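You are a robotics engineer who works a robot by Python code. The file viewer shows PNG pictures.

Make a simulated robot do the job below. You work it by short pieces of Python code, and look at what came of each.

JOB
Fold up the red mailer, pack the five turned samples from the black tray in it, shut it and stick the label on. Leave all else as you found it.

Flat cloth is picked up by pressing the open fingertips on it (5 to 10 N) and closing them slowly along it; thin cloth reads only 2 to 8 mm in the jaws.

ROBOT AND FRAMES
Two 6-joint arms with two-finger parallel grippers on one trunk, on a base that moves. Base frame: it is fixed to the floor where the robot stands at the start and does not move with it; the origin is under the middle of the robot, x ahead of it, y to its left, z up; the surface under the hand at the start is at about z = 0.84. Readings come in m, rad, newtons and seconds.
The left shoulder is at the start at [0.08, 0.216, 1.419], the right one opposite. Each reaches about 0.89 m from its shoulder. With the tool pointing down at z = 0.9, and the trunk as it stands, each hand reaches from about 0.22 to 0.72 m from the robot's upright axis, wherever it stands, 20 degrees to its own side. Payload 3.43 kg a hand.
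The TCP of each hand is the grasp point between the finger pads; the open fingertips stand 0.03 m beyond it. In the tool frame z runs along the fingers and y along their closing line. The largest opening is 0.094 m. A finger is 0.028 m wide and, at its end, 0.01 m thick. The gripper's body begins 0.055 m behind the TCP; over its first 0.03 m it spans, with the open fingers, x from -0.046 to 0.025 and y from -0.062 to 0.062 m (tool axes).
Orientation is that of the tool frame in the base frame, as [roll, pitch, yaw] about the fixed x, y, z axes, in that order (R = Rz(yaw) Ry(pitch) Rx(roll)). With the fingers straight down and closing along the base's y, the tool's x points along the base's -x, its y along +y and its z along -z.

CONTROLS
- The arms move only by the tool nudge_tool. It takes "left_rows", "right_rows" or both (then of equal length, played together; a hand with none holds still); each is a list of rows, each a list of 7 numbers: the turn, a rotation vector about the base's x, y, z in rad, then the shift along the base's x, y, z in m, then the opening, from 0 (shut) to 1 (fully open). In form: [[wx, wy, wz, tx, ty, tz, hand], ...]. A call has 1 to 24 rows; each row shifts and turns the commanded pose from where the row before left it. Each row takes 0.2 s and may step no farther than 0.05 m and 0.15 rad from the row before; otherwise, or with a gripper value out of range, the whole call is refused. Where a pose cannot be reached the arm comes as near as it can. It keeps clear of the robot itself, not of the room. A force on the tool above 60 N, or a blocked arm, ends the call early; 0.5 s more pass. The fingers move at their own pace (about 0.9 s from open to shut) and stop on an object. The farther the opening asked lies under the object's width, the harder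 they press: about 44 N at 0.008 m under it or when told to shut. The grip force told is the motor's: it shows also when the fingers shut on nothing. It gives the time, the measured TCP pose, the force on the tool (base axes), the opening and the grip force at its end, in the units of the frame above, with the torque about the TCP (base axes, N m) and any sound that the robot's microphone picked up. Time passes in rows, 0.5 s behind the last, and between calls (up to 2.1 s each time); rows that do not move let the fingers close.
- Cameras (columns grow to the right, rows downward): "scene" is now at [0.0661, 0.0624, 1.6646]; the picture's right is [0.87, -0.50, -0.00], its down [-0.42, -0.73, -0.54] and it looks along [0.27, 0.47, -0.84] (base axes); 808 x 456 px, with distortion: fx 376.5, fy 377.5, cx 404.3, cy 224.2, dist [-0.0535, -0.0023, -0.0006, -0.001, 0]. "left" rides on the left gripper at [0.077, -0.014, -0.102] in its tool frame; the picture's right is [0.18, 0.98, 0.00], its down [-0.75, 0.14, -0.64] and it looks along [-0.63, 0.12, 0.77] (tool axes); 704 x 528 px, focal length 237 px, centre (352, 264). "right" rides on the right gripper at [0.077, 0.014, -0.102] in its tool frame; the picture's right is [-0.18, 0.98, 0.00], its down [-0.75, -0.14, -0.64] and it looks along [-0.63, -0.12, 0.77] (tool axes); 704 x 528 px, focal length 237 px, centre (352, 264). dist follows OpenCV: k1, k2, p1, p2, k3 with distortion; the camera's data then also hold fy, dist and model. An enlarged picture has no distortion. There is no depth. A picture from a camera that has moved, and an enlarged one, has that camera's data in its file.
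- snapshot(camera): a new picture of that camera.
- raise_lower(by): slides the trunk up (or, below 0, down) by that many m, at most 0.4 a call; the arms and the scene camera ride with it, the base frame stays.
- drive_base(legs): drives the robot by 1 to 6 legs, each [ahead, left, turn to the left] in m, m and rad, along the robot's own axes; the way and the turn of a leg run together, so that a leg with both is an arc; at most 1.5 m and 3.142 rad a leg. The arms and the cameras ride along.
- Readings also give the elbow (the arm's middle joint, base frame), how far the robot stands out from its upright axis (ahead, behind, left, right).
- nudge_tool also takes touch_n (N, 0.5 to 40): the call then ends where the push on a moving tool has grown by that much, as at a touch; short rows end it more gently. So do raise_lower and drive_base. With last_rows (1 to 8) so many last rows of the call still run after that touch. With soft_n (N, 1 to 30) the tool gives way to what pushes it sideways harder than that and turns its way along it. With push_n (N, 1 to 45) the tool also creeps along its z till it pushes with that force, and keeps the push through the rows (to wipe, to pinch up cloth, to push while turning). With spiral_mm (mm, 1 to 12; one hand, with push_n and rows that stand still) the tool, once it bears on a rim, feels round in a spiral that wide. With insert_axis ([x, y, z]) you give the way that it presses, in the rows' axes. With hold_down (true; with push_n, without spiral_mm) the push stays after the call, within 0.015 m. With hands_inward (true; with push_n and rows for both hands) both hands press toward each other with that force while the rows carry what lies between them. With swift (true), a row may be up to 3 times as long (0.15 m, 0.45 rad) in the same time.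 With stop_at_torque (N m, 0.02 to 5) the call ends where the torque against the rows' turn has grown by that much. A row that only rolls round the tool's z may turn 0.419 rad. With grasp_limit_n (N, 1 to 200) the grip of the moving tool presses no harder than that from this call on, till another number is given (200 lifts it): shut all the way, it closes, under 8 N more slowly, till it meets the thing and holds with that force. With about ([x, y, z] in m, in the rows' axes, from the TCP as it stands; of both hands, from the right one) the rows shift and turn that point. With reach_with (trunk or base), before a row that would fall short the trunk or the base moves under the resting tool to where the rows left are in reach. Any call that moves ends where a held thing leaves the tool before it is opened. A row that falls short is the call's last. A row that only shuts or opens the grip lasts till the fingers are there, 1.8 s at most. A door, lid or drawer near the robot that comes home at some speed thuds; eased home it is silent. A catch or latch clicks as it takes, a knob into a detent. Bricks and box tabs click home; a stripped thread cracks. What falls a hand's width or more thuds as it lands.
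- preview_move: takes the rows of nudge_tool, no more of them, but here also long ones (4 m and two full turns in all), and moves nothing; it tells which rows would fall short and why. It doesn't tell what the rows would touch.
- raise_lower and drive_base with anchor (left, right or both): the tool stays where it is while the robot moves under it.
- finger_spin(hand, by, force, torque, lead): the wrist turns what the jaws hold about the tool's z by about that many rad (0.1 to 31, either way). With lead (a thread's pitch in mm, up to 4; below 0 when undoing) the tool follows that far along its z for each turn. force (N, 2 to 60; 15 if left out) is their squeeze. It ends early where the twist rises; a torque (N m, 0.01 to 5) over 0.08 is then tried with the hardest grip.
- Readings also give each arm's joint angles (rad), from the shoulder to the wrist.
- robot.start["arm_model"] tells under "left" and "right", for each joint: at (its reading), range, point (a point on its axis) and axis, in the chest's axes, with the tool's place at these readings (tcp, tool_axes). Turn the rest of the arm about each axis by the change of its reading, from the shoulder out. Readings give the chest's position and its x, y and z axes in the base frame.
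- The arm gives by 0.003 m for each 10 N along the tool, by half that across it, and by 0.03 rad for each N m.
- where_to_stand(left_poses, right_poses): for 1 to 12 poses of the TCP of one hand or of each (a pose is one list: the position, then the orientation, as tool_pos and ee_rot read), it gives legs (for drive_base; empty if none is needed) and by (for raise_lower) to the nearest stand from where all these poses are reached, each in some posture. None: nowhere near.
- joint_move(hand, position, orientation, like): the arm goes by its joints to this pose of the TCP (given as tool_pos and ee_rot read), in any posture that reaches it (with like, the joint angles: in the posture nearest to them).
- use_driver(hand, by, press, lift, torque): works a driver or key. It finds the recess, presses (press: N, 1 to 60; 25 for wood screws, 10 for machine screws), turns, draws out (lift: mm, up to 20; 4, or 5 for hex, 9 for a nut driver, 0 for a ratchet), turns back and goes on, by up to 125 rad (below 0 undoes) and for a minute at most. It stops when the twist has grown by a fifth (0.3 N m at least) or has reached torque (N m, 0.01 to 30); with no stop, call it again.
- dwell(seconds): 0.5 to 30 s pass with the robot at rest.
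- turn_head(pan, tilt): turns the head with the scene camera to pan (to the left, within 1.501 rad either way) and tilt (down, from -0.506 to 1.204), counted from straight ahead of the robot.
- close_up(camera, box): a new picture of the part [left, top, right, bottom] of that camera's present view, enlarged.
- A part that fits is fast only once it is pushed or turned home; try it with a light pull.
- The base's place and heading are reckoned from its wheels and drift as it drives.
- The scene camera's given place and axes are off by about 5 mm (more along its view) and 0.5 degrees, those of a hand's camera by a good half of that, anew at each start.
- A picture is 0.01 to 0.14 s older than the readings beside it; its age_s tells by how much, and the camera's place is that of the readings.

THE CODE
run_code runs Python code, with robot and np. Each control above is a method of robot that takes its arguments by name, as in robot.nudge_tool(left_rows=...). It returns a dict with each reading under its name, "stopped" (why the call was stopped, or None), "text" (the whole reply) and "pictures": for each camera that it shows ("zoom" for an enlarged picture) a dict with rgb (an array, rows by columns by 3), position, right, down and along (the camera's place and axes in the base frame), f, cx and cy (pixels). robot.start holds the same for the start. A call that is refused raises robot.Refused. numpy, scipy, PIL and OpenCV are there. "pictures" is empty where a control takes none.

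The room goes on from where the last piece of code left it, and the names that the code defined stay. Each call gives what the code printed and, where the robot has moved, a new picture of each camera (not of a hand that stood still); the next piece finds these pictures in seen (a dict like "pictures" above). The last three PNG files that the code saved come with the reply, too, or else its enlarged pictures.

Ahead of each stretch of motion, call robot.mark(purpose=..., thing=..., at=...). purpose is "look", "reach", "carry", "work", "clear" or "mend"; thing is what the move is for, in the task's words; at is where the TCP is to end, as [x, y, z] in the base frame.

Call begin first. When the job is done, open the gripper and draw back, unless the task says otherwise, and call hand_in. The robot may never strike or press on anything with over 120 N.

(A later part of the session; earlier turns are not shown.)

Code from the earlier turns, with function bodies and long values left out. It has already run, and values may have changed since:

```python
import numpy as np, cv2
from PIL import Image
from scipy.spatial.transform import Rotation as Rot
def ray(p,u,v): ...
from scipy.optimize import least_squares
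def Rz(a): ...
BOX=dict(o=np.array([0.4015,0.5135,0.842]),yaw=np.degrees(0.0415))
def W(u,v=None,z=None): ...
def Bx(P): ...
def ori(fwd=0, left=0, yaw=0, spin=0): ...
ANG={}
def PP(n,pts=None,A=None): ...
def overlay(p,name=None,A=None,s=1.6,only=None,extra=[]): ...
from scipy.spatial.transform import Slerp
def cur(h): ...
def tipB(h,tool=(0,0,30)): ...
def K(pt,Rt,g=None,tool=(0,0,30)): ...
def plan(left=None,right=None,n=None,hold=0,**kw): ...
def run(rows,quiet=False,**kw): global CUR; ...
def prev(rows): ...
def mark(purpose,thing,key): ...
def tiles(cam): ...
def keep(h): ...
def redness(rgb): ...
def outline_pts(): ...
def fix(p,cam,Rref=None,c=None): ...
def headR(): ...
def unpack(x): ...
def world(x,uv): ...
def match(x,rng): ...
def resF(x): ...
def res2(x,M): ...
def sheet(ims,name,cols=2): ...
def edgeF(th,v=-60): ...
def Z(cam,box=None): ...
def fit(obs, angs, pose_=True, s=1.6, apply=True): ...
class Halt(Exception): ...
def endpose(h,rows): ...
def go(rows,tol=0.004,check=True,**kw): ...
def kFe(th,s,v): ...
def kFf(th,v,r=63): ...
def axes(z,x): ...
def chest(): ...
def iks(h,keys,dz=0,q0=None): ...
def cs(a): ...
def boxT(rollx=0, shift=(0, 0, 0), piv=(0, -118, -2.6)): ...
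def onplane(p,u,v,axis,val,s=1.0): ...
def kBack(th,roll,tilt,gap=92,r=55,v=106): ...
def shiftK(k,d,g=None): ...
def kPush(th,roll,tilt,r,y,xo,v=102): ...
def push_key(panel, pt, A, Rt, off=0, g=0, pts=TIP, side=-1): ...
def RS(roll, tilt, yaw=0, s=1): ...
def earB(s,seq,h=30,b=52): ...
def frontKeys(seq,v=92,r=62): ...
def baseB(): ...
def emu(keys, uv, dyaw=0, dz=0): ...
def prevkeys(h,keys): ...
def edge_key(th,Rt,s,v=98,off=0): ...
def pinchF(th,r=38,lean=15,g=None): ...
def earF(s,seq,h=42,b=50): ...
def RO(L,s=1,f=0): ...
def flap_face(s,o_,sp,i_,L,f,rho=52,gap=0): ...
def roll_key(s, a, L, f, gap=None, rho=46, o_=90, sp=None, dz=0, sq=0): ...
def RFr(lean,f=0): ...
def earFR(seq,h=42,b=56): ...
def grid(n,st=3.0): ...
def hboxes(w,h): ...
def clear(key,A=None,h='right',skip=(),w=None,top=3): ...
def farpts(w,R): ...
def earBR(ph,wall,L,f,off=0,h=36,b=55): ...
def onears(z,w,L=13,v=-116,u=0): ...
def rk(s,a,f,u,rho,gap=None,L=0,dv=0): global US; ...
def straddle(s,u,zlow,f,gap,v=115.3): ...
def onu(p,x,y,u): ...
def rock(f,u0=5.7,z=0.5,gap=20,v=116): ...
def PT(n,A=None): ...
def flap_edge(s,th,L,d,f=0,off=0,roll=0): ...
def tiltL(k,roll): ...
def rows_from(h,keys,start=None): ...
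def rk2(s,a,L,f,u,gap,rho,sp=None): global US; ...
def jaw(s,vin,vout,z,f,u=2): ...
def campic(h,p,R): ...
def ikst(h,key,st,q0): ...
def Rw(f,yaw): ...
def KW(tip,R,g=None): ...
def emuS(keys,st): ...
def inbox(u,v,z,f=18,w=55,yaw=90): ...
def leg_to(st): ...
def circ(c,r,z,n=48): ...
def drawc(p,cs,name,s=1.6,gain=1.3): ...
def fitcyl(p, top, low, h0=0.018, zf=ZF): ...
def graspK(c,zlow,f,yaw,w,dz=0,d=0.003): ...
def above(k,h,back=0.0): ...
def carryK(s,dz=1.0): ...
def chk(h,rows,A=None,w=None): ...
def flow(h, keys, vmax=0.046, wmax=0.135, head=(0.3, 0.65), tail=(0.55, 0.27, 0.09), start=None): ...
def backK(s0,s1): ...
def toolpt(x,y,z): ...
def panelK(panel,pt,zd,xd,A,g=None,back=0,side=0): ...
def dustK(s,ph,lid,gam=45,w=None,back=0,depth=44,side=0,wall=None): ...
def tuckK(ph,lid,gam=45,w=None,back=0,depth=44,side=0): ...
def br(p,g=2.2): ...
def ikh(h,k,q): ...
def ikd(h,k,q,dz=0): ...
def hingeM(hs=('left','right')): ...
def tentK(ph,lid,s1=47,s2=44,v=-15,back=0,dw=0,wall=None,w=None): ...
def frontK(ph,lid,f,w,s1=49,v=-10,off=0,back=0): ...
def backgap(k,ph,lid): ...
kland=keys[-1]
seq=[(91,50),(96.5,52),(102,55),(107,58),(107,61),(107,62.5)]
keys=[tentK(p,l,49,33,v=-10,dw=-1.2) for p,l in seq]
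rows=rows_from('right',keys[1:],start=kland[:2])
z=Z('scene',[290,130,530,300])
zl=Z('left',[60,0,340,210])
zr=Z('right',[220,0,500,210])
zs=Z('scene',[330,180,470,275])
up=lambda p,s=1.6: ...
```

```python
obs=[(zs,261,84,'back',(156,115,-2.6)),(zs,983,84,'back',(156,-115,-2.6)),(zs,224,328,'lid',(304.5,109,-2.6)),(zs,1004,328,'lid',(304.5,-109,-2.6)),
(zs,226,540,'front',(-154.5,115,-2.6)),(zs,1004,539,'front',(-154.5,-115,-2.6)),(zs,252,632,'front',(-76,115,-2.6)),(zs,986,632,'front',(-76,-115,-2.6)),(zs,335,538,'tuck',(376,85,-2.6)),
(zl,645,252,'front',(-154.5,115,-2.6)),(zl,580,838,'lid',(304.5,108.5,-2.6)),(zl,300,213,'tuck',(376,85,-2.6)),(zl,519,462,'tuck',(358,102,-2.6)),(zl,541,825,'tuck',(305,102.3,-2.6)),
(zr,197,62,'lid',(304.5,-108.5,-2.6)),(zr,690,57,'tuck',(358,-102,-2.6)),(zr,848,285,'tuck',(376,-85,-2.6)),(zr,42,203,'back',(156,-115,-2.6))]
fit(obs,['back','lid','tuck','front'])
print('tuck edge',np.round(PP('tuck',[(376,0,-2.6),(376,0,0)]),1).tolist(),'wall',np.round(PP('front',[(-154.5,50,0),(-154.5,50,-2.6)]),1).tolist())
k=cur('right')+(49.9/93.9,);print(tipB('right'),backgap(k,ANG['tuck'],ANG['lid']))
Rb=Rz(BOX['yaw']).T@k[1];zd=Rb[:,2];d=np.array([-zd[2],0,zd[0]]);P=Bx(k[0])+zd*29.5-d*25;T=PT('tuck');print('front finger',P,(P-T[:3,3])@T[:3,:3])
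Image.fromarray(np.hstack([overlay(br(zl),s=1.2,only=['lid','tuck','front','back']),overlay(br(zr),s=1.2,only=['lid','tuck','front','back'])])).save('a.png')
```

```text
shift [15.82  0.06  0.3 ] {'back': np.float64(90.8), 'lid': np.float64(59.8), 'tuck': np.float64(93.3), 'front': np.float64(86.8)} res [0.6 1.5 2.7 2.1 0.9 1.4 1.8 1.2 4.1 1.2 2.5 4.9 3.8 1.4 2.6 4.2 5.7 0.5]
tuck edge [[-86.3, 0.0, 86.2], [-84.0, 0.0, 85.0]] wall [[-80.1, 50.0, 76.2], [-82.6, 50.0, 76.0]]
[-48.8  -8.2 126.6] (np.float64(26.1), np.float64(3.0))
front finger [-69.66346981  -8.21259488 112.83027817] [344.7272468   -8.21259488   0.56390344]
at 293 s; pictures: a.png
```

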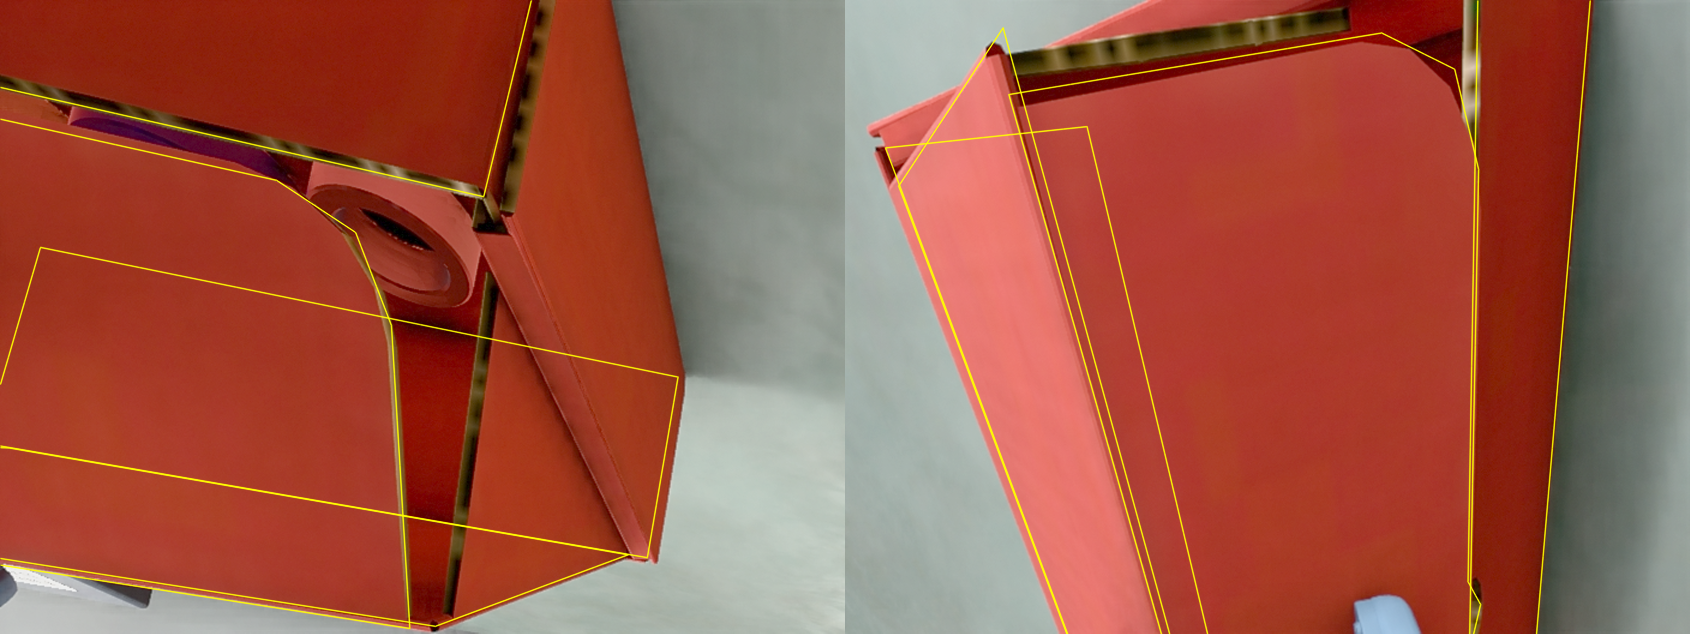

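```python
fit(obs[:9],['back','lid','tuck','front'])
print('tuck edge',np.round(PP('tuck',[(376,0,-2.6),(376,0,0)]),1).tolist(),'wall',np.round(PP('front',[(-154.5,50,0),(-154.5,50,-2.6)]),1).tolist())
print('hinge',onplane(zs,620,83,2,78,1.6),np.round(PP('back',[(155.5,0,-2.6)]),1))
k=cur('right')+(49.9/93.9,);print(tipB('right'),backgap(k,ANG['tuck'],ANG['lid']))
c,C=chest()
Rs_=ori(8,0,0,-90);ub=PP('back',[(155.5,0,-2.6)])[0][0]
u0=ub+8.5/np.cos(np.radians(8))+20*np.tan(np.radians(8))
kst=K((u0,-5,57),Rs_,0);kpre=K((u0+7,-5,57),Rs_,0)
pL,RL=cur('left');sl=Slerp([0,1],Rot.from_matrix([RL,Rs_]))
keys=[K((20,175,150),sl(0.4).as_matrix(),0),K((88,100,135),sl(0.85).as_matrix(),0),K((u0+12,20,105),Rs_,0),kpre]
iks('left',keys);rows=flow('left',keys,vmax=0.04);print(len(rows),chk('left',rows),clear(kst,h='left'));prev({'left_rows':rows})
```

```text
shift [ 0.04 -0.76 -0.15] {'back': np.float64(90.6), 'lid': np.float64(61.0), 'tuck': np.float64(93.9), 'front': np.float64(86.5)} res [0.5 0.7 1.6 1.4 0.3 1.8 2.4 0.5 3.1]
tuck edge [[-85.4, 0.0, 82.9], [-83.0, 0.0, 81.8]] wall [[-80.5, 50.0, 76.1], [-83.1, 50.0, 76.0]]
hinge [77.2  0.6 78. ] [[77.5  0.  77.2]]
[-48.7  -7.6 126.6] (np.float64(26.0), np.float64(5.1))
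   left [  5. 179. 176.] [ 0.01  0.08  0.    1.98  0.13 -1.53 -0.64] 0.0
   left [ 81. 102. 164.] [-0.17  0.46  0.    1.47  0.03 -1.7  -1.17] 0.0
   left [ 97.  20. 135.] [-0.33  0.62  0.    1.13 -0.04 -1.61 -1.24] 0.0
   left [92. -5. 87.] [-0.37  0.64  0.    0.94 -0.05 -1.45 -1.19] 0.0
18 [(15, 10.6, 'lid', 'f-tip'), (16, 7.2, 'lid', 'f-'), (17, 4.0, 'lid', 'f-')] [(-0.0, 'lid', 'f-tip'), (0.1, 'back', 'f-tip'), (55.9, 'base', 'f-tip')]
18 rows: every row is in reach
at 293 s; pictures: scene
```

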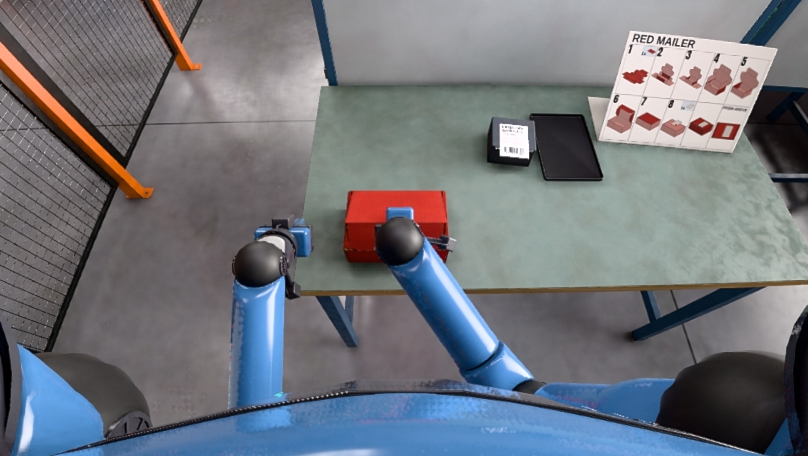

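```python
u0=ub+8.5/np.cos(np.radians(8))+16*np.tan(np.radians(8))
kst=K((u0,-5,61),Rs_,0);kpre=K((u0+7,-5,61),Rs_,0)
keys=[K((20,175,150),sl(0.4).as_matrix(),0),K((88,100,135),sl(0.85).as_matrix(),0),K((u0+13,20,105),Rs_,0),kpre]
rows=flow('left',keys,vmax=0.042);print(len(rows),chk('left',rows))
mark('reach','back of the mailer, to steady it',kst)
r=go({'left_rows':rows})
d=Rz(BOX['yaw'])@[-0.002,0,0]
r=run({'left_rows':[[0,0,0,*map(float,d),0.0]]*5},touch_n=1.5)
zs=Z('scene',[330,180,470,275]);Image.fromarray(overlay(br(zs),only=['lid','tuck','front','back'])).save('c.png')
```

```text
18 [(15, 11.1, 'lid', 'f-tip'), (16, 8.0, 'lid', 'f-tip'), (17, 6.9, 'lid', 'f-tip')]
t=297.2 stopped=None
left tip [98.9 -5.  63.3] F [3.7 2.2 5.4] T [-0.01, -0.05, 0.0] open 0.0000 grip 33.9
right tip [-47.7  -6.7 124.9] F [-1.5 -0.7  1.7] T [-0.04, 0.14, -0.03] open 0.0498 grip 0.1
left joints allow a turn about the tool's z of: [1.745, -4.189]
chest z 1.437
t=298.2 stopped=stopped in row 2 (left hand): the force on the tool changed by as much as was asked; the commanded pose now lies on the row's line, as far along as the tool got
left tip [99.1 -5.2 63. ] F [ 2.1 -1.4 -0.4] T [0.02, -0.02, -0.01] open 0.0000 grip 33.7
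right tip [-50.2  -7.  126.6] F [-2.3  0.4  1.9] T [-0.01, 0.12, -0.02] open 0.0499 grip 0.4
left joints allow a turn about the tool's z of: [1.745, -4.189]
stopped in row 2 (left hand): the force on the tool changed by as much as was asked; the commanded pose now lies on the row's line, as far along as the tool got
chest z 1.437
at 298 s; pictures: scene, left, c.png
```

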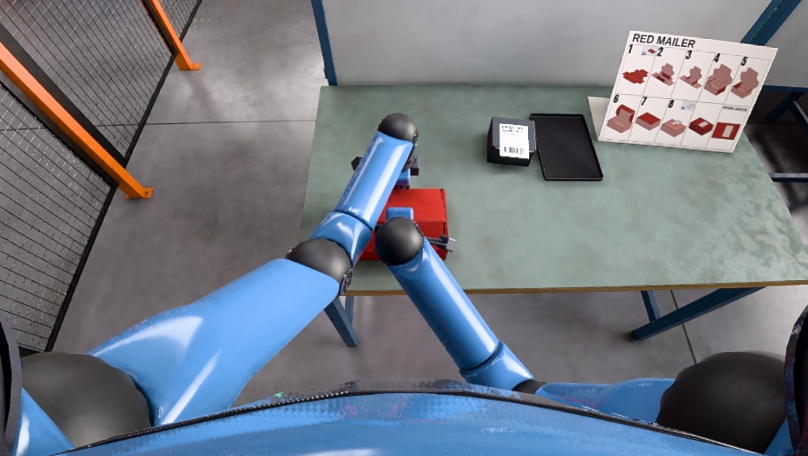

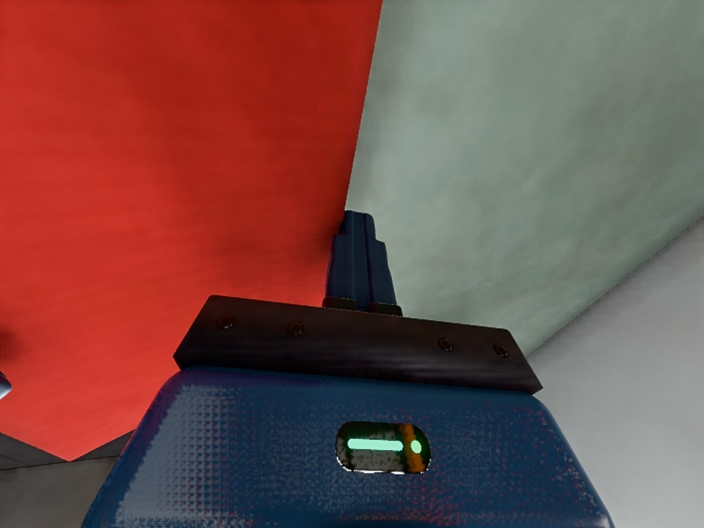

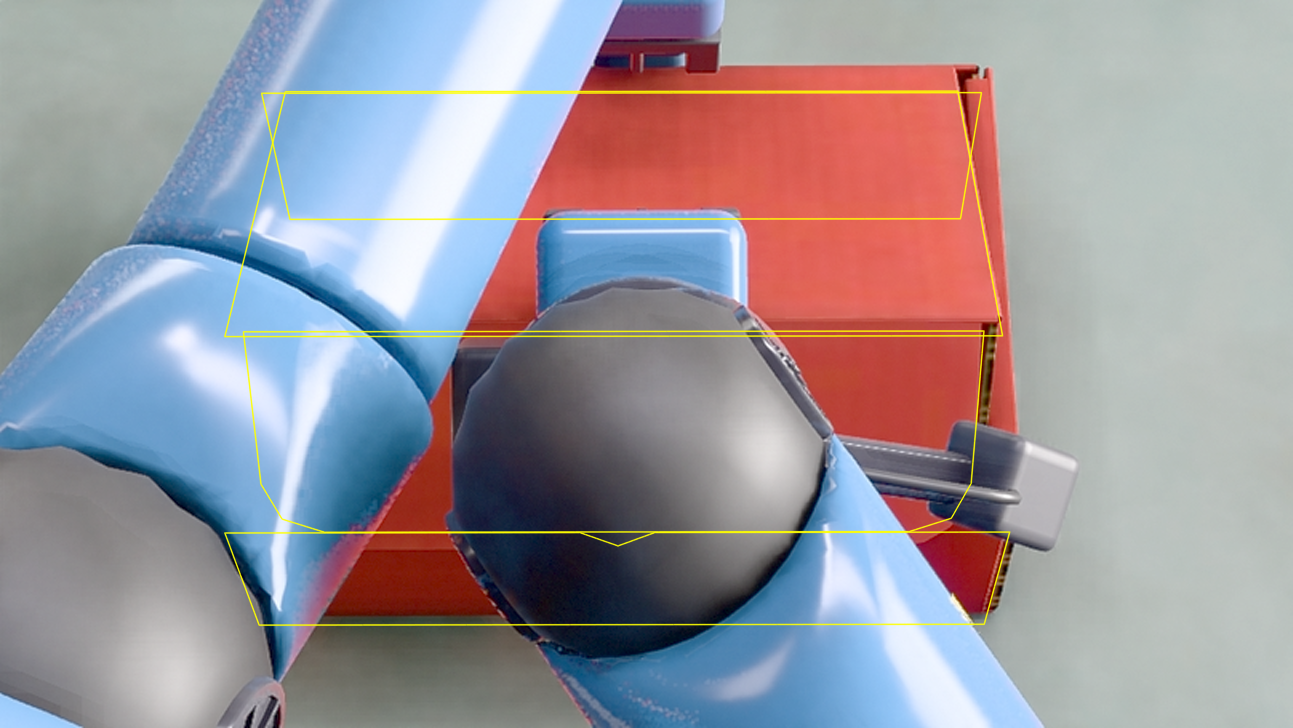

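```python
zr=Z('right',[220,0,500,210]);zl=Z('left');zs=Z('scene',[330,180,470,275])
Image.fromarray(up(zr)).save('b.png');Image.fromarray(up(zs)).save('c.png');Image.fromarray(up(Z('right'))).save('a.png')
```

```text
at 298 s; pictures: b.png, c.png, a.png
```

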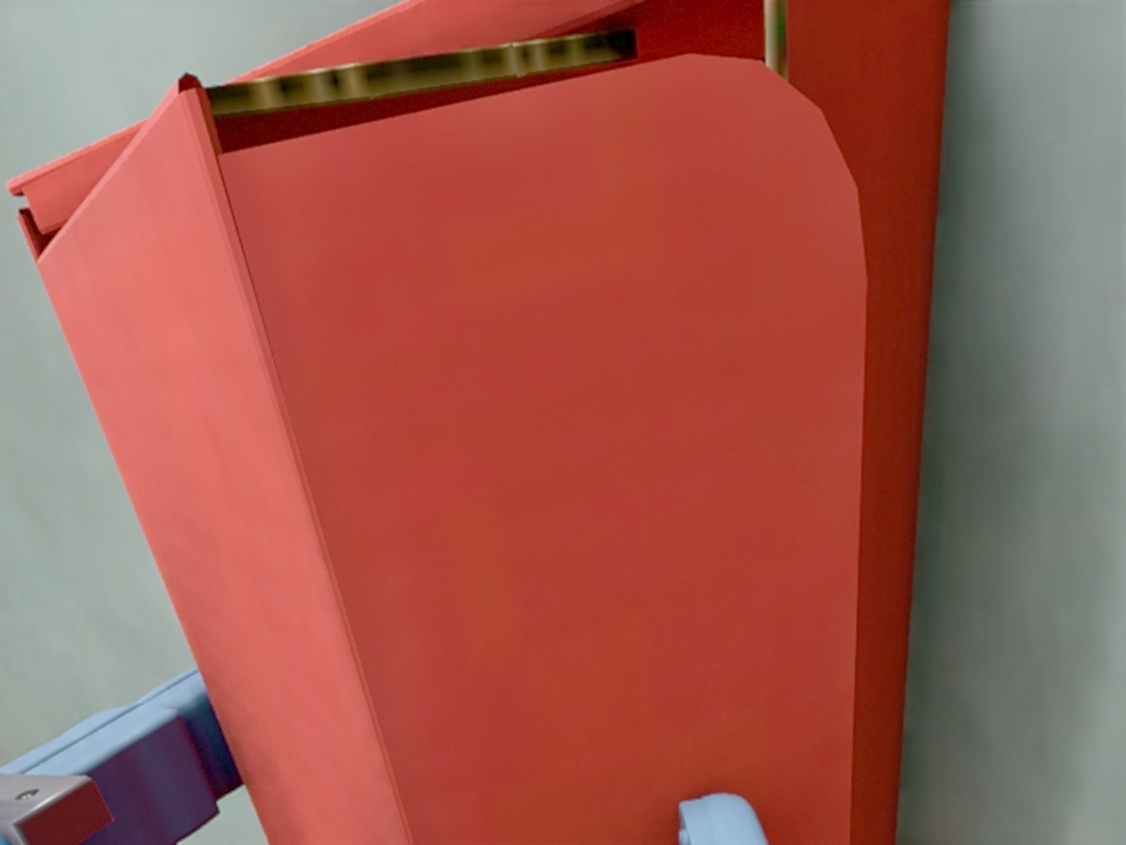

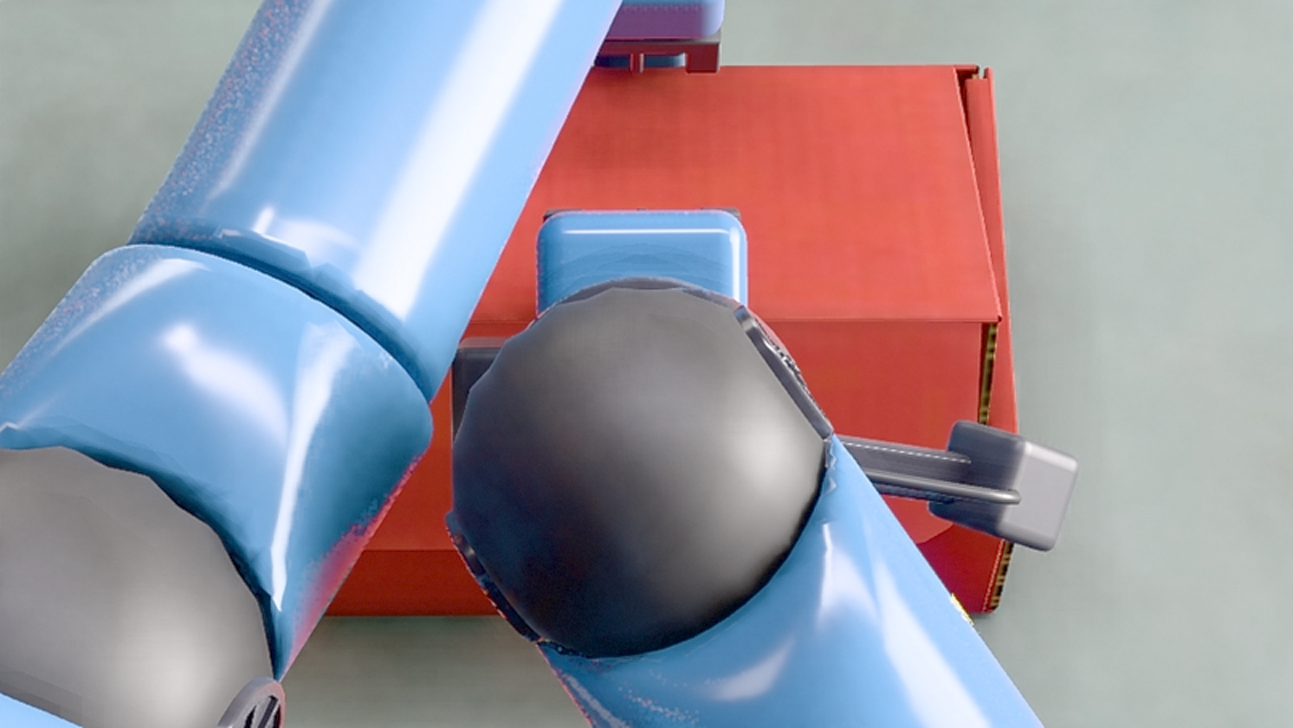

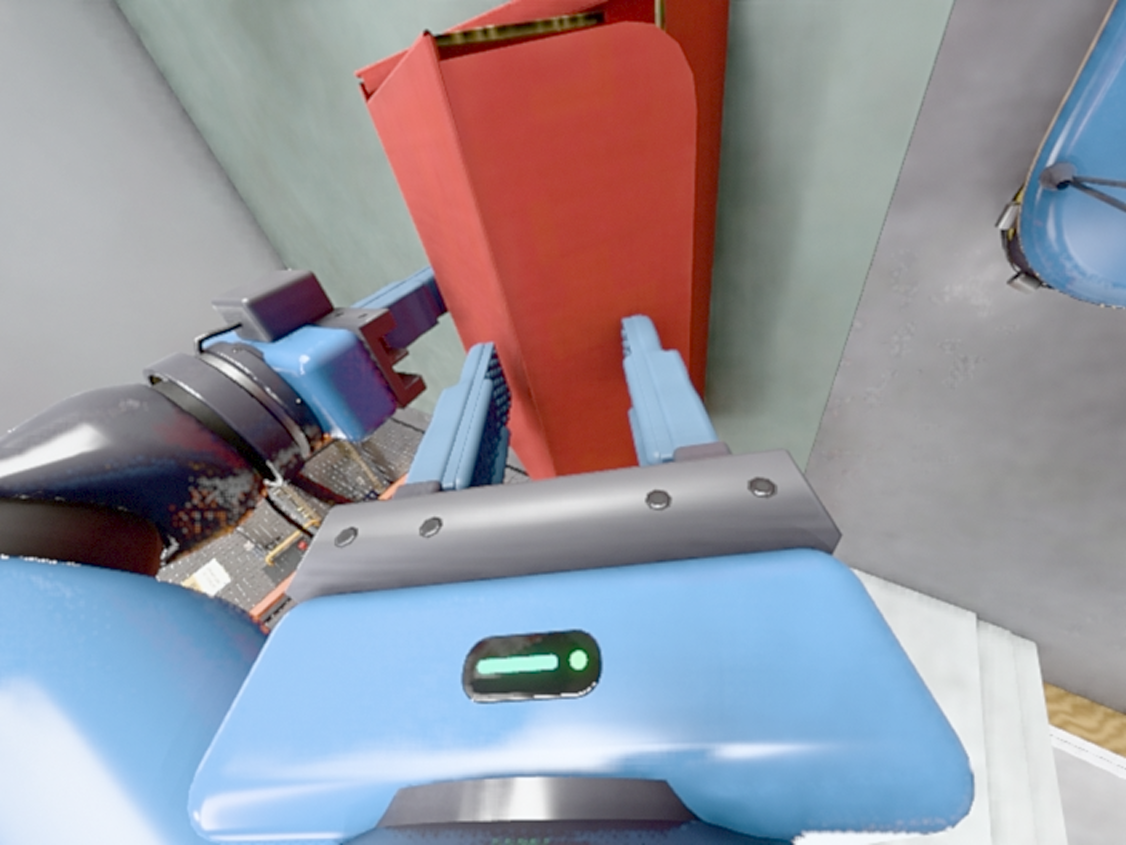

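```python
obs2=[(zs,979,66,'back',(156,-115,-2.6)),(zs,1001,319,'lid',(304.5,-109,-2.6)),(zs,982,613,'front',(-76,-115,-2.6)),(zs,897,549,'tuck',(376,-85,-2.6)),
(zr,188,76,'lid',(304.5,-108.5,-2.6)),(zr,690,54,'tuck',(358,-102,-2.6)),(zr,866,280,'tuck',(376,-85,-2.6)),(zr,21,215,'back',(156,-115,-2.6))]
def camid(p): 
    return 0 if p['position'][2]>1.4 else (1 if Bx(p['position'])[1]>50 else 2)
def res_(x):
    r=[]
    for ob,xs in((obs,x[0:6]),(obs2,x[6:12])):
        A=dict(ANG);A.update(back=xs[3],lid=xs[4],tuck=xs[5],front=x[12])
        for p,u,v,n,pt in ob:
            P=(PP(n,[pt],A)[0]/1000)@Rz(BOX['yaw']+xs[2]).T+BOX['o']+Rz(BOX['yaw'])@[xs[0]/1000,xs[1]/1000,0]
            off=[np.zeros(3),x[13:16],x[16:19]][camid(p)]/1000
            r.append(np.cross(ray(p,(u+.5)/1.6-.5,(v+.5)/1.6-.5),P-p['position']-off)*1000)
    return np.r_[np.concatenate(r),x[13:19]*0.15,(x[2]-x[8])*1.0,(x[3]-x[9])*0.3]
so=least_squares(res_,np.r_[0,0,0,90,61,94,7,0,0,90,63,85,86.8,np.zeros(6)]);x=so.x
print(np.round(x[:6],1),np.round(x[6:12],1),np.round(x[12:],1));print(np.round(np.linalg.norm(so.fun[:-8].reshape(-1,3),axis=1),1))
BOX['o']=W(x[6],x[7],0);BOX['yaw']+=x[8];ANG.update(back=x[9],lid=x[10],tuck=x[11],front=x[12])
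print('tuck edge',np.round(PP('tuck',[(376,0,-2.6),(376,0,0)]),1).tolist(),'wall',np.round(PP('front',[(-154.5,50,0),(-154.5,50,-2.6)]),1).tolist(),'crease',np.round(PP('lid',[(304,0,-1.3)]),1),'hinge',np.round(PP('back',[(155.5,0,-2.6)]),1))
k=cur('right')+(49.9/93.9,);print(tipB('right'),backgap(k,ANG['tuck'],ANG['lid']),'left',tipB('left'))
Rb=Rz(BOX['yaw']).T@k[1];zd=Rb[:,2];d=np.array([-zd[2],0,zd[0]]);P=Bx(k[0])+zd*29.5-d*25;T=PT('tuck');print('front finger',P,(P-T[:3,3])@T[:3,:3])
for l in(56,58,60,62,64): print(l,[np.round(PP('tuck',[(376,0,0)],{**ANG,'lid':l,'tuck':p})[0][[0,2]]).tolist() for p in(85,92,98,104,110)])
```

```text
[ 0.  -0.1 -0.1 90.9 59.8 90.9] [ 8.2  0.9 -0.7 91.2 61.2 82.2] [86.4 -2.8  1.1  0.9 -5.8 -2.6  3.6]
[0.7 0.2 2.1 1.8 0.6 1.7 2.2 0.7 3.9 1.4 1.8 3.7 3.8 1.1 1.  3.1 3.9 1.3
 0.8 0.2 1.6 2.  1.5 3.6 3.  0.9]
tuck edge [[-99.1, 0.0, 88.1], [-97.0, 0.0, 86.6]] wall [[-80.5, 50.0, 76.1], [-83.1, 50.0, 76.0]] crease [[-56.3   0.  146. ]] hinge [[76.6  0.  77.2]]
[-58.3  -8.7 126.6] (np.float64(18.5), np.float64(2.8)) left [90.9 -5.  63. ]
front finger [-79.23555904  -8.67229559 112.94781773] [344.23903589  -8.67229559  -0.83363275]
56 [[-93.0, 100.0], [-85.0, 95.0], [-79.0, 92.0], [-71.0, 89.0], [-64.0, 87.0]]
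58 [[-93.0, 94.0], [-86.0, 89.0], [-79.0, 86.0], [-72.0, 84.0], [-64.0, 82.0]]
60 [[-94.0, 88.0], [-86.0, 84.0], [-79.0, 81.0], [-72.0, 79.0], [-65.0, 77.0]]
62 [[-94.0, 82.0], [-86.0, 78.0], [-79.0, 75.0], [-72.0, 74.0], [-64.0, 72.0]]
64 [[-94.0, 76.0], [-86.0, 72.0], [-79.0, 70.0], [-72.0, 68.0], [-64.0, 68.0]]
at 298 s; pictures: none, as the robot has not moved
```

```python
Rb=Rz(BOX['yaw']).T@cur('right')[1];f0=np.degrees(np.arctan2(Rb[0,2],-Rb[2,2]));print(f0)
fk_=lambda p,l,f,w=49.9: frontK(p,l,f,w,s1=40.2,v=-8.7)
k0=fk_(ANG['tuck'],ANG['lid'],f0)
seq=[(84,60,34.5),(88,58.4,33),(94,57.4,31.3),(100,57.2,30),(106,57.6,28.8),(110,58.2,28.2),(111,58.5,28)]
keys=[fk_(*s_) for s_ in seq]
for s_,k in zip(seq,keys): print(s_,backgap(k,s_[0],s_[1]),np.round(Bx(k[0]+k[1][:,2]*.03),1))
rows=rows_from('right',keys,start=k0[:2])
mark('mend','tuck flap of the mailer lid',keys[-1])
r=go({'right_rows':rows},tol=0.006);ANG.update(tuck=111,lid=58.5);kt=keys[-1]
zr=Z('right',[220,0,500,210]);zs=Z('scene',[330,180,470,275])
Image.fromarray(up(zr)).save('b.png');Image.fromarray(up(zs)).save('c.png')
```

```text
34.23684064458693
(84, 60, 34.5) (np.float64(17.0), np.float64(3.4)) [-58.   -8.7 130.1]
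(88, 58.4, 33) (np.float64(19.7), np.float64(3.2)) [-54.2  -8.7 132.2]
(94, 57.4, 31.3) (np.float64(24.4), np.float64(2.8)) [-49.5  -8.7 131.9]
(100, 57.2, 30) (np.float64(29.5), np.float64(2.8)) [-45.3  -8.7 130. ]
(106, 57.6, 28.8) (np.float64(34.8), np.float64(2.9)) [-41.4  -8.7 127.2]
(110, 58.2, 28.2) (np.float64(38.4), np.float64(3.1)) [-39.   -8.7 124.8]
(111, 58.5, 28) (np.float64(39.4), np.float64(3.1)) [-38.4  -8.7 123.8]
Traceback (most recent call last):
  File "code175", line 9, in <module>
    r=go({'right_rows':rows},tol=0.006);ANG.update(tuck=111,lid=58.5);kt=keys[-1]
  File "code25", line 10, in go
    if 'every row is in reach' not in t: raise Halt(t)
                                         ^^^^^^^^^^^^^
Halt: right hand would fall short: row 2, 3, 4, 5 (row 2: the arm would meet the other arm; short by 0.004 m and 0.017 rad; no clear posture reaches the last pose from here; it does with the base 0.1 m ahead and 0.0 to the left; it does with the tool turned by [0.017, -0.262, 0.0] rad about the base axes; with reach_with the robot looks for a place from which the rows are in reach)
at 298 s; pictures: scene
```

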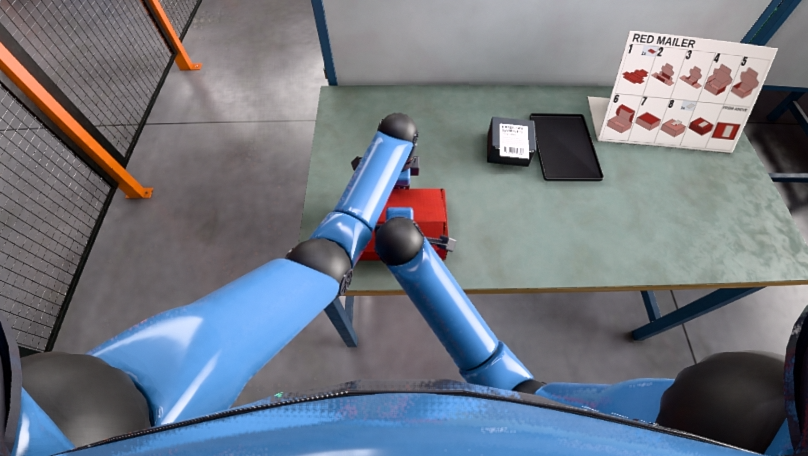

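```python
seq=[(84,60,35),(88,58.4,36.5),(94,57.4,38),(100,57.2,39.3),(106,57.6,40.5),(110,58.2,41.2),(111,58.5,41.5)]
keys=[fk_(*s_) for s_ in seq]
for s_,k in zip(seq,keys): print(s_,backgap(k,s_[0],s_[1]),np.round(Bx(k[0]+k[1][:,2]*.03),1))
rows=rows_from('right',keys,start=k0[:2]);prev({'right_rows':rows})
```

```text
(84, 60, 35) (np.float64(16.6), np.float64(3.6)) [-58.1  -8.7 130.3]
(88, 58.4, 36.5) (np.float64(16.9), np.float64(4.5)) [-55.1  -8.7 133.4]
(94, 57.4, 38) (np.float64(19.1), np.float64(5.2)) [-51.2  -8.7 134.3]
(100, 57.2, 39.3) (np.float64(22.1), np.float64(6.0)) [-47.6  -8.7 133.4]
(106, 57.6, 40.5) (np.float64(25.5), np.float64(7.1)) [-44.2  -8.7 131.4]
(110, 58.2, 41.2) (np.float64(28.1), np.float64(7.9)) [-42.1  -8.7 129.5]
(111, 58.5, 41.5) (np.float64(28.8), np.float64(8.1)) [-41.7  -8.7 128.7]
7 rows: every row is in reach
at 298 s; pictures: scene
```

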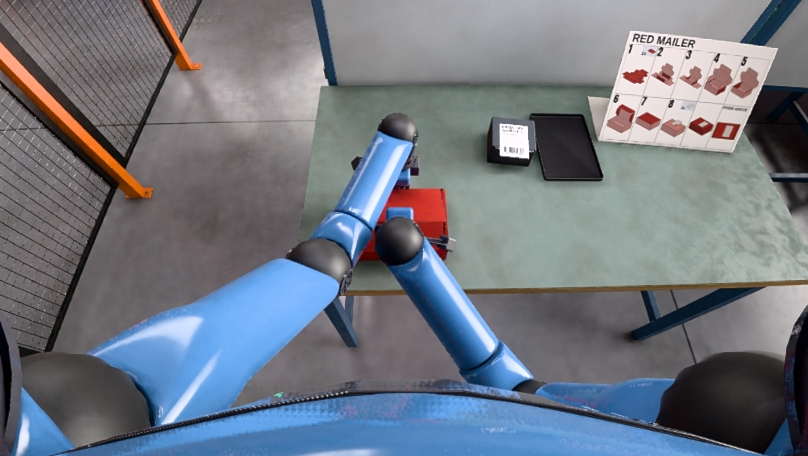

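```python
mark('mend','tuck flap of the mailer lid',keys[-1])
r=go({'right_rows':rows},tol=0.006);ANG.update(tuck=111,lid=58.5);kt=keys[-1]
zr=Z('right',[220,0,500,210]);zs=Z('scene',[330,180,470,275])
Image.fromarray(overlay(br(zr),only=['lid','tuck','front','back'])).save('b.png');Image.fromarray(overlay(br(zs),only=['lid','tuck','front','back'])).save('c.png')
```

```text
t=299.7 stopped=None
left tip [90.3 -4.6 63.1] F [ 4.5 -1.9  0.5] T [-0.06, -0.09, 0.06] open 0.0000 grip 33.8
right tip [-41.3  -8.6 127.9] F [-4.4  0.6  2.1] T [0.03, 0.13, -0.02] open 0.0499 grip 0.7
right joints allow a turn about the tool's z of: [2.618, -1.571]
chest z 1.437
at 300 s; pictures: scene, right, b.png, c.png
```

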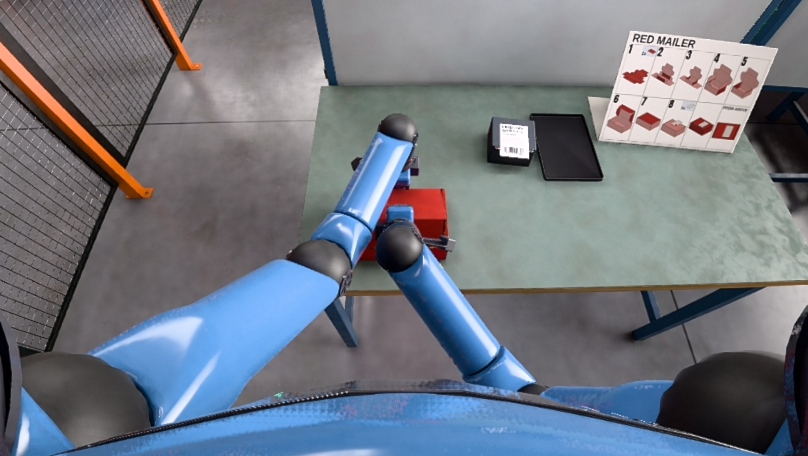

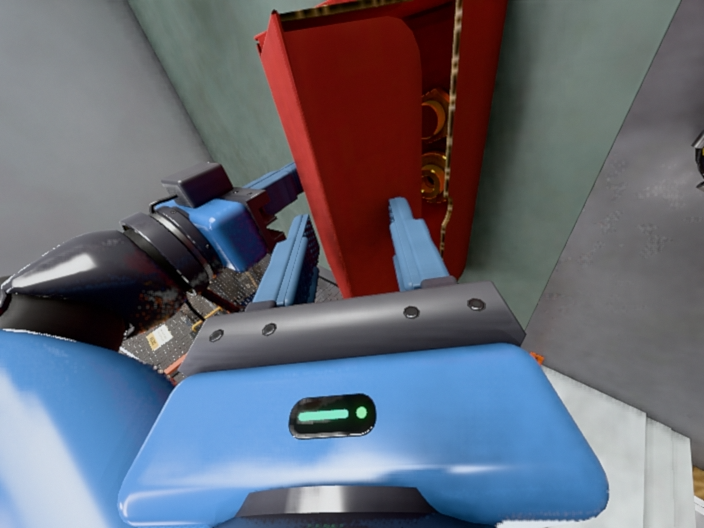

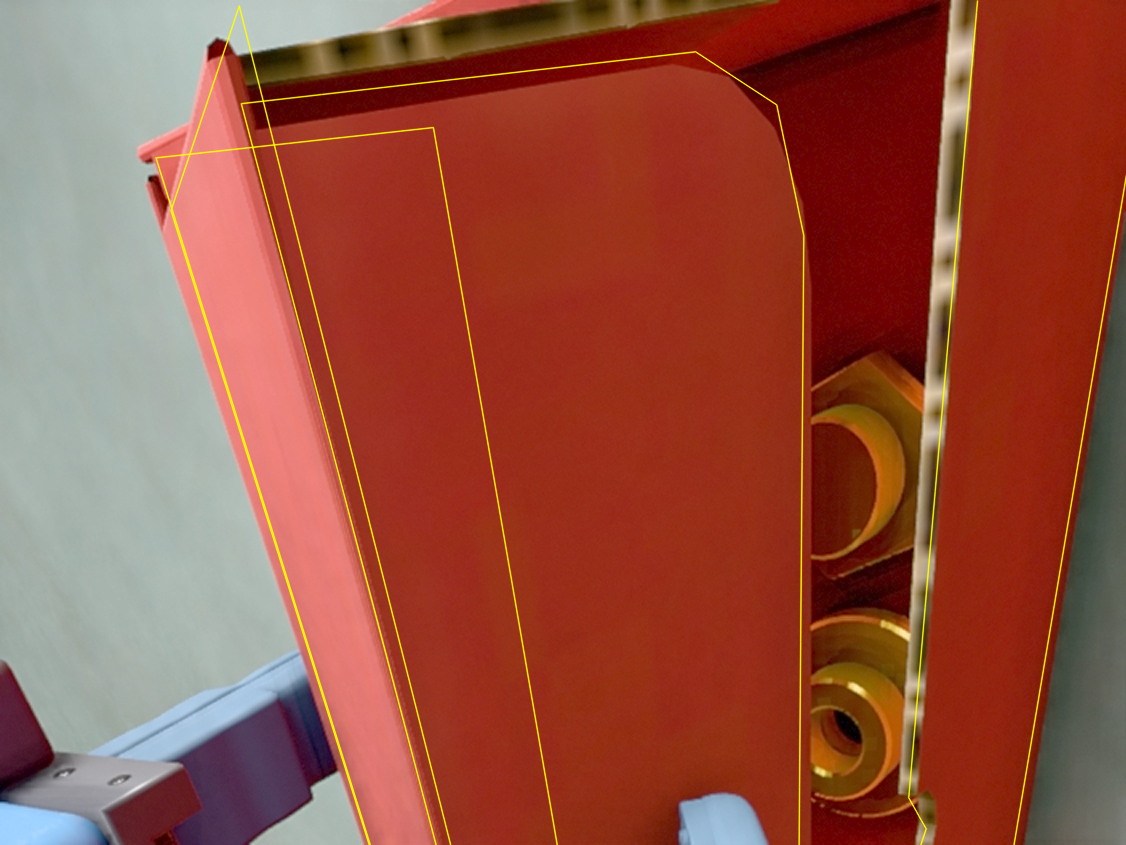

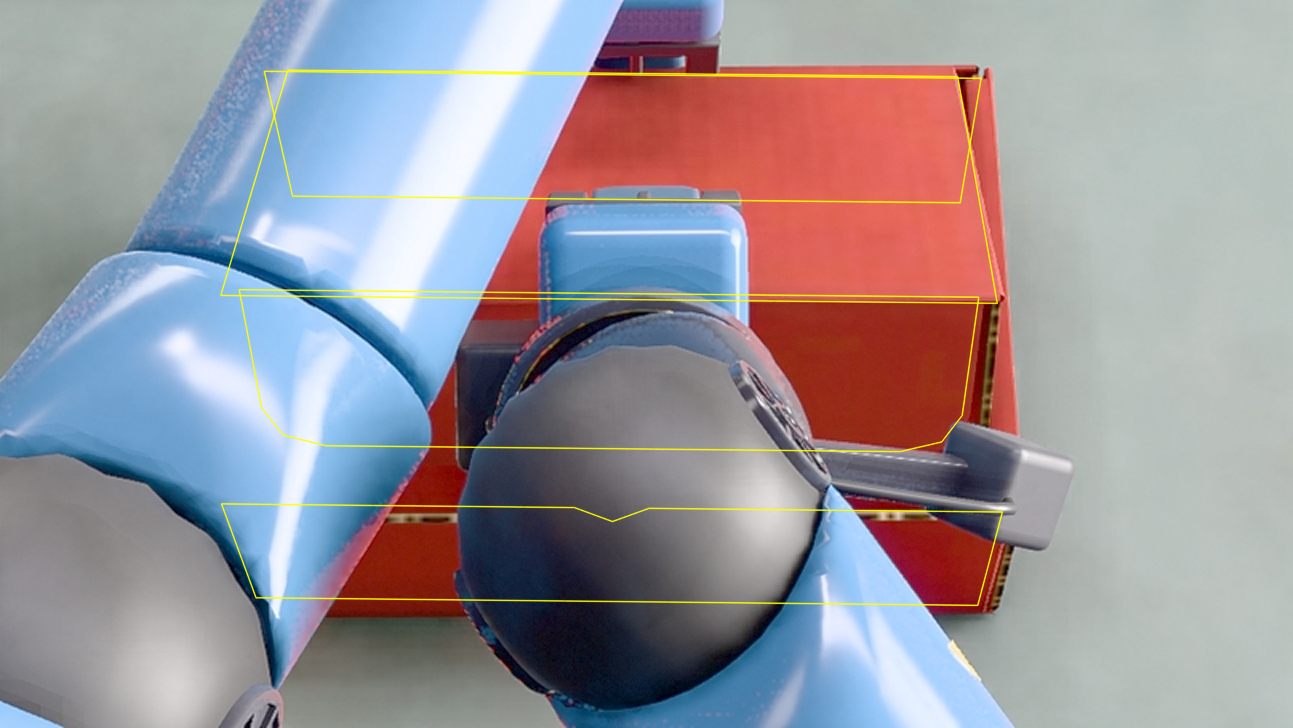

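```python
seq=[(111,59.7,41.5),(110.5,62,41.2),(109,64.5,40.5),(106,66.5,39.8),(102,67.7,39.3),(100,68,39)]
keys=[fk_(*s_) for s_ in seq]
for s_,k in zip(seq,keys): print(s_,backgap(k,s_[0],s_[1]),np.round(PP('tuck',[(376,0,-2.6)],{**ANG,'tuck':s_[0],'lid':s_[1]})[0]),clear(k,{'tuck':s_[0],'lid':s_[1]},skip=('lid','tuck'),top=1))
rows=rows_from('right',keys,start=kt[:2])
mark('work','lid of the mailer',keys[-1])
r=go({'right_rows':rows},tol=0.006);ANG.update(tuck=100,lid=68);kt=keys[-1]
zr=Z('right',[220,0,500,210]);zs=Z('scene',[330,180,470,275])
Image.fromarray(overlay(br(zr),only=['lid','tuck','front','back'])).save('b.png');Image.fromarray(overlay(br(zs),only=['lid','tuck','front','back'])).save('c.png')
```

```text
(111, 59.7, 41.5) (np.float64(29.8), np.float64(7.8)) [-66.   0.  78.] [(29.8, 'front', 'f+tip')]
(110.5, 62, 41.2) (np.float64(31.6), np.float64(6.8)) [-66.   0.  73.] [(24.3, 'front', 'f+tip')]
(109, 64.5, 40.5) (np.float64(33.1), np.float64(5.4)) [-68.   0.  67.] [(18.2, 'front', 'f+tip')]
(106, 66.5, 39.8) (np.float64(33.2), np.float64(3.8)) [-71.   0.  62.] [(12.8, 'front', 'f+tip')]
(102, 67.7, 39.3) (np.float64(31.8), np.float64(2.5)) [-76.   0.  60.] [(9.0, 'front', 'f+tip')]
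(100, 68, 39) (np.float64(30.8), np.float64(2.0)) [-78.   0.  59.] [(8.0, 'front', 'f+tip')]
t=301.2 stopped=None
left tip [90.2 -4.6 63.1] F [ 3.2 -1.6  0.4] T [-0.07, -0.05, 0.08] open 0.0000 grip 34.5
right tip [-49.6 -10.4 103.7] F [-3.8 -0.   2.1] T [0.06, 0.11, -0.01] open 0.0500 grip 0.1
right joints allow a turn about the tool's z of: [3.142, -1.571]
chest z 1.437
at 301 s; pictures: scene, right, b.png, c.png
```

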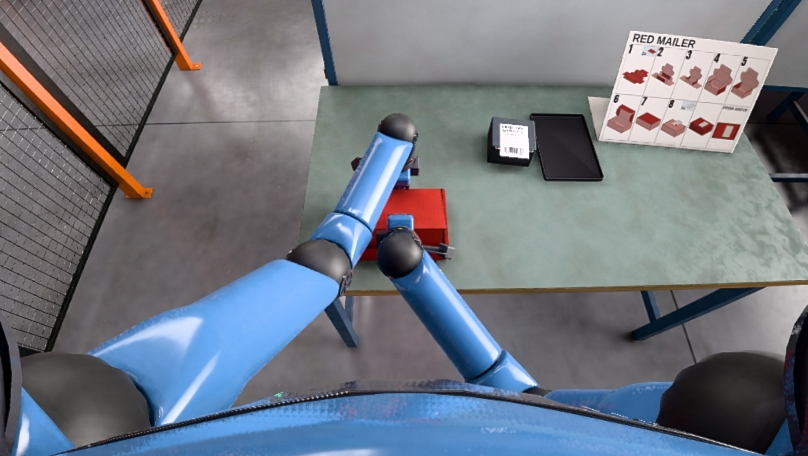

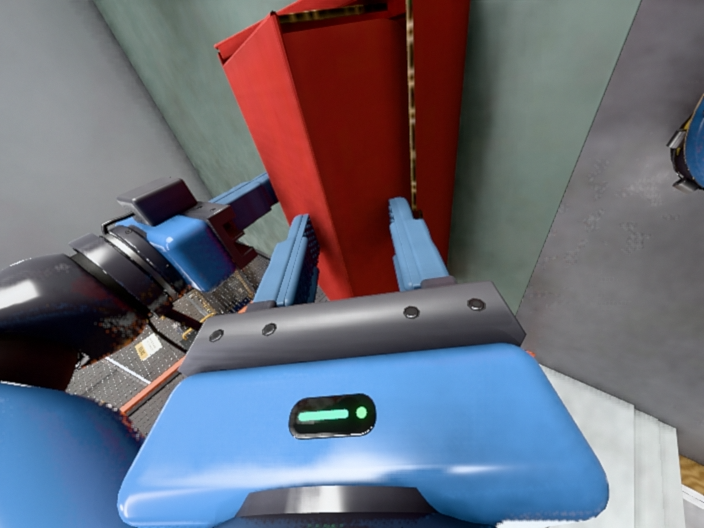

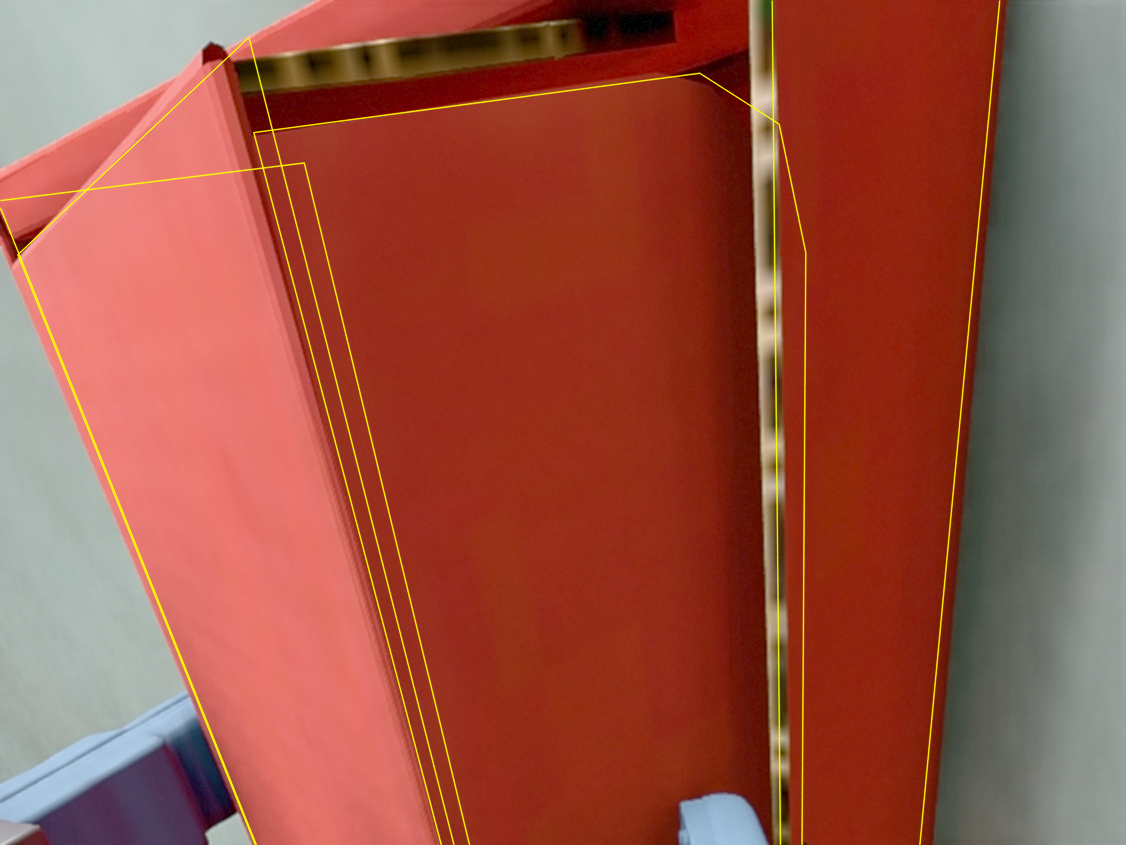

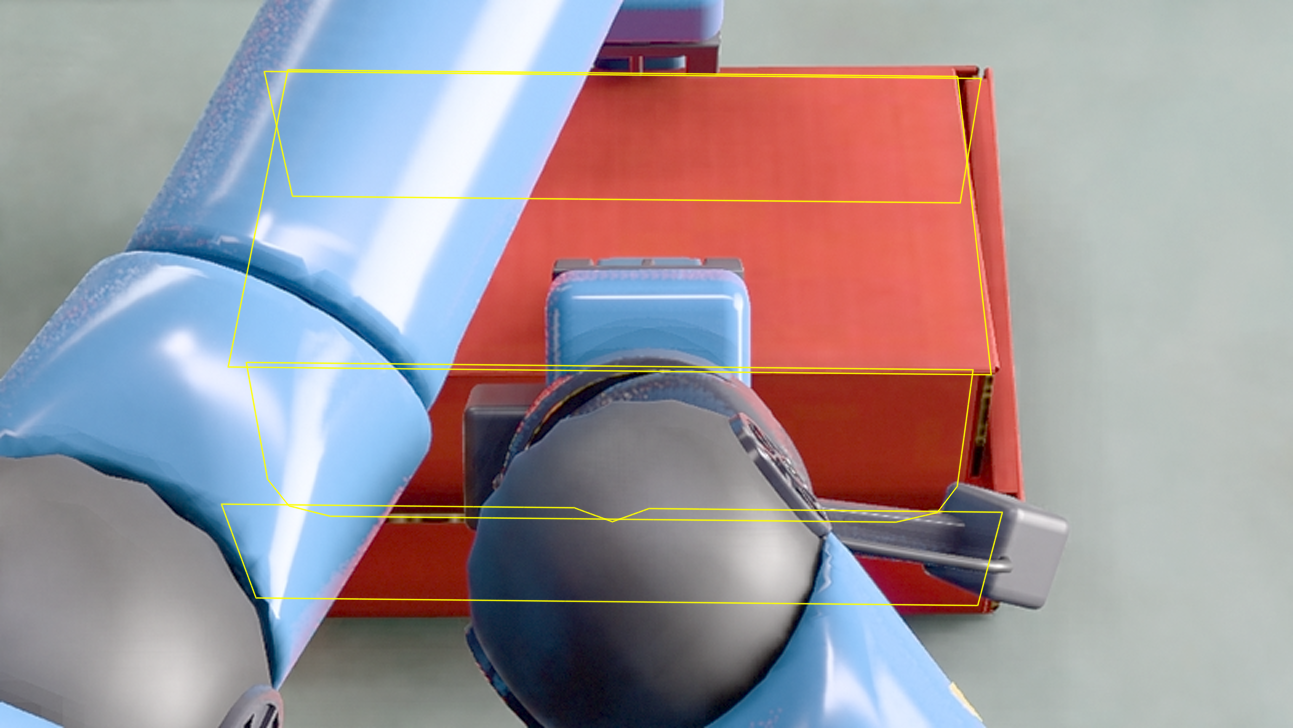

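```python
def backK(lid,f,w,s2=31,v=-8.7,off=0):
    A=dict(ANG);A.update(lid=lid);P2=PP('lid',[(304-s2,v,-2.6-off)],A)[0];cf,sf=cs(f)
    zd=np.array([sf,0,-cf]);d=np.array([cf,0,sf])
    return K(P2-d*w/2,axes(zd,(0,-1,0)),74/93.9,(0,0,29.5))
seq=[(68,35,57),(68.3,31,70),(70,28.5,74),(74,27.5,74),(79,27,74),(83,27,74),(85,27,74)]
keys=[backK(*s_) for s_ in seq]
for s_,k in zip(seq,keys): print(s_,np.round(Bx(k[0]+k[1][:,2]*.03),1),clear(k,{'lid':s_[0]},skip=('lid','tuck'),top=1,w=s_[2]),clear(k,{'lid':s_[0]},skip=('lid','tuck'),top=1))
rows=rows_from('right',keys,start=kt[:2]);prev({'right_rows':rows+[[0,0,0,0,0,-0.015,74/93.9]]})
```

```text
(68, 35, 57) [-57.2  -8.7 103.3] [(6.9, 'front', 'f+tip')] [(7.0, 'front', 'f+tip')]
(68.3, 31, 70) [-64.1  -8.7 101. ] [(12.8, 'front', 'f+tip')] [(13.9, 'front', 'f+tip')]
(70, 28.5, 74) [-67.8  -8.7  98.1] [(17.7, 'front', 'f+tip')] [(17.7, 'front', 'f+tip')]
(74, 27.5, 74) [-70.6  -8.7  90.9] [(20.4, 'front', 'f+tip')] [(20.4, 'front', 'f+tip')]
(79, 27, 74) [-73.   -8.7  81.1] [(23.6, 'front', 'f+tip')] [(23.6, 'front', 'f+tip')]
(83, 27, 74) [-74.2  -8.7  73. ] [(25.3, 'front', 'f+tip')] [(25.3, 'front', 'f+tip')]
(85, 27, 74) [-74.6  -8.7  69. ] [(25.9, 'front', 'f+tip')] [(25.9, 'front', 'f+tip')]
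8 rows: every row is in reach
at 301 s; pictures: scene
```

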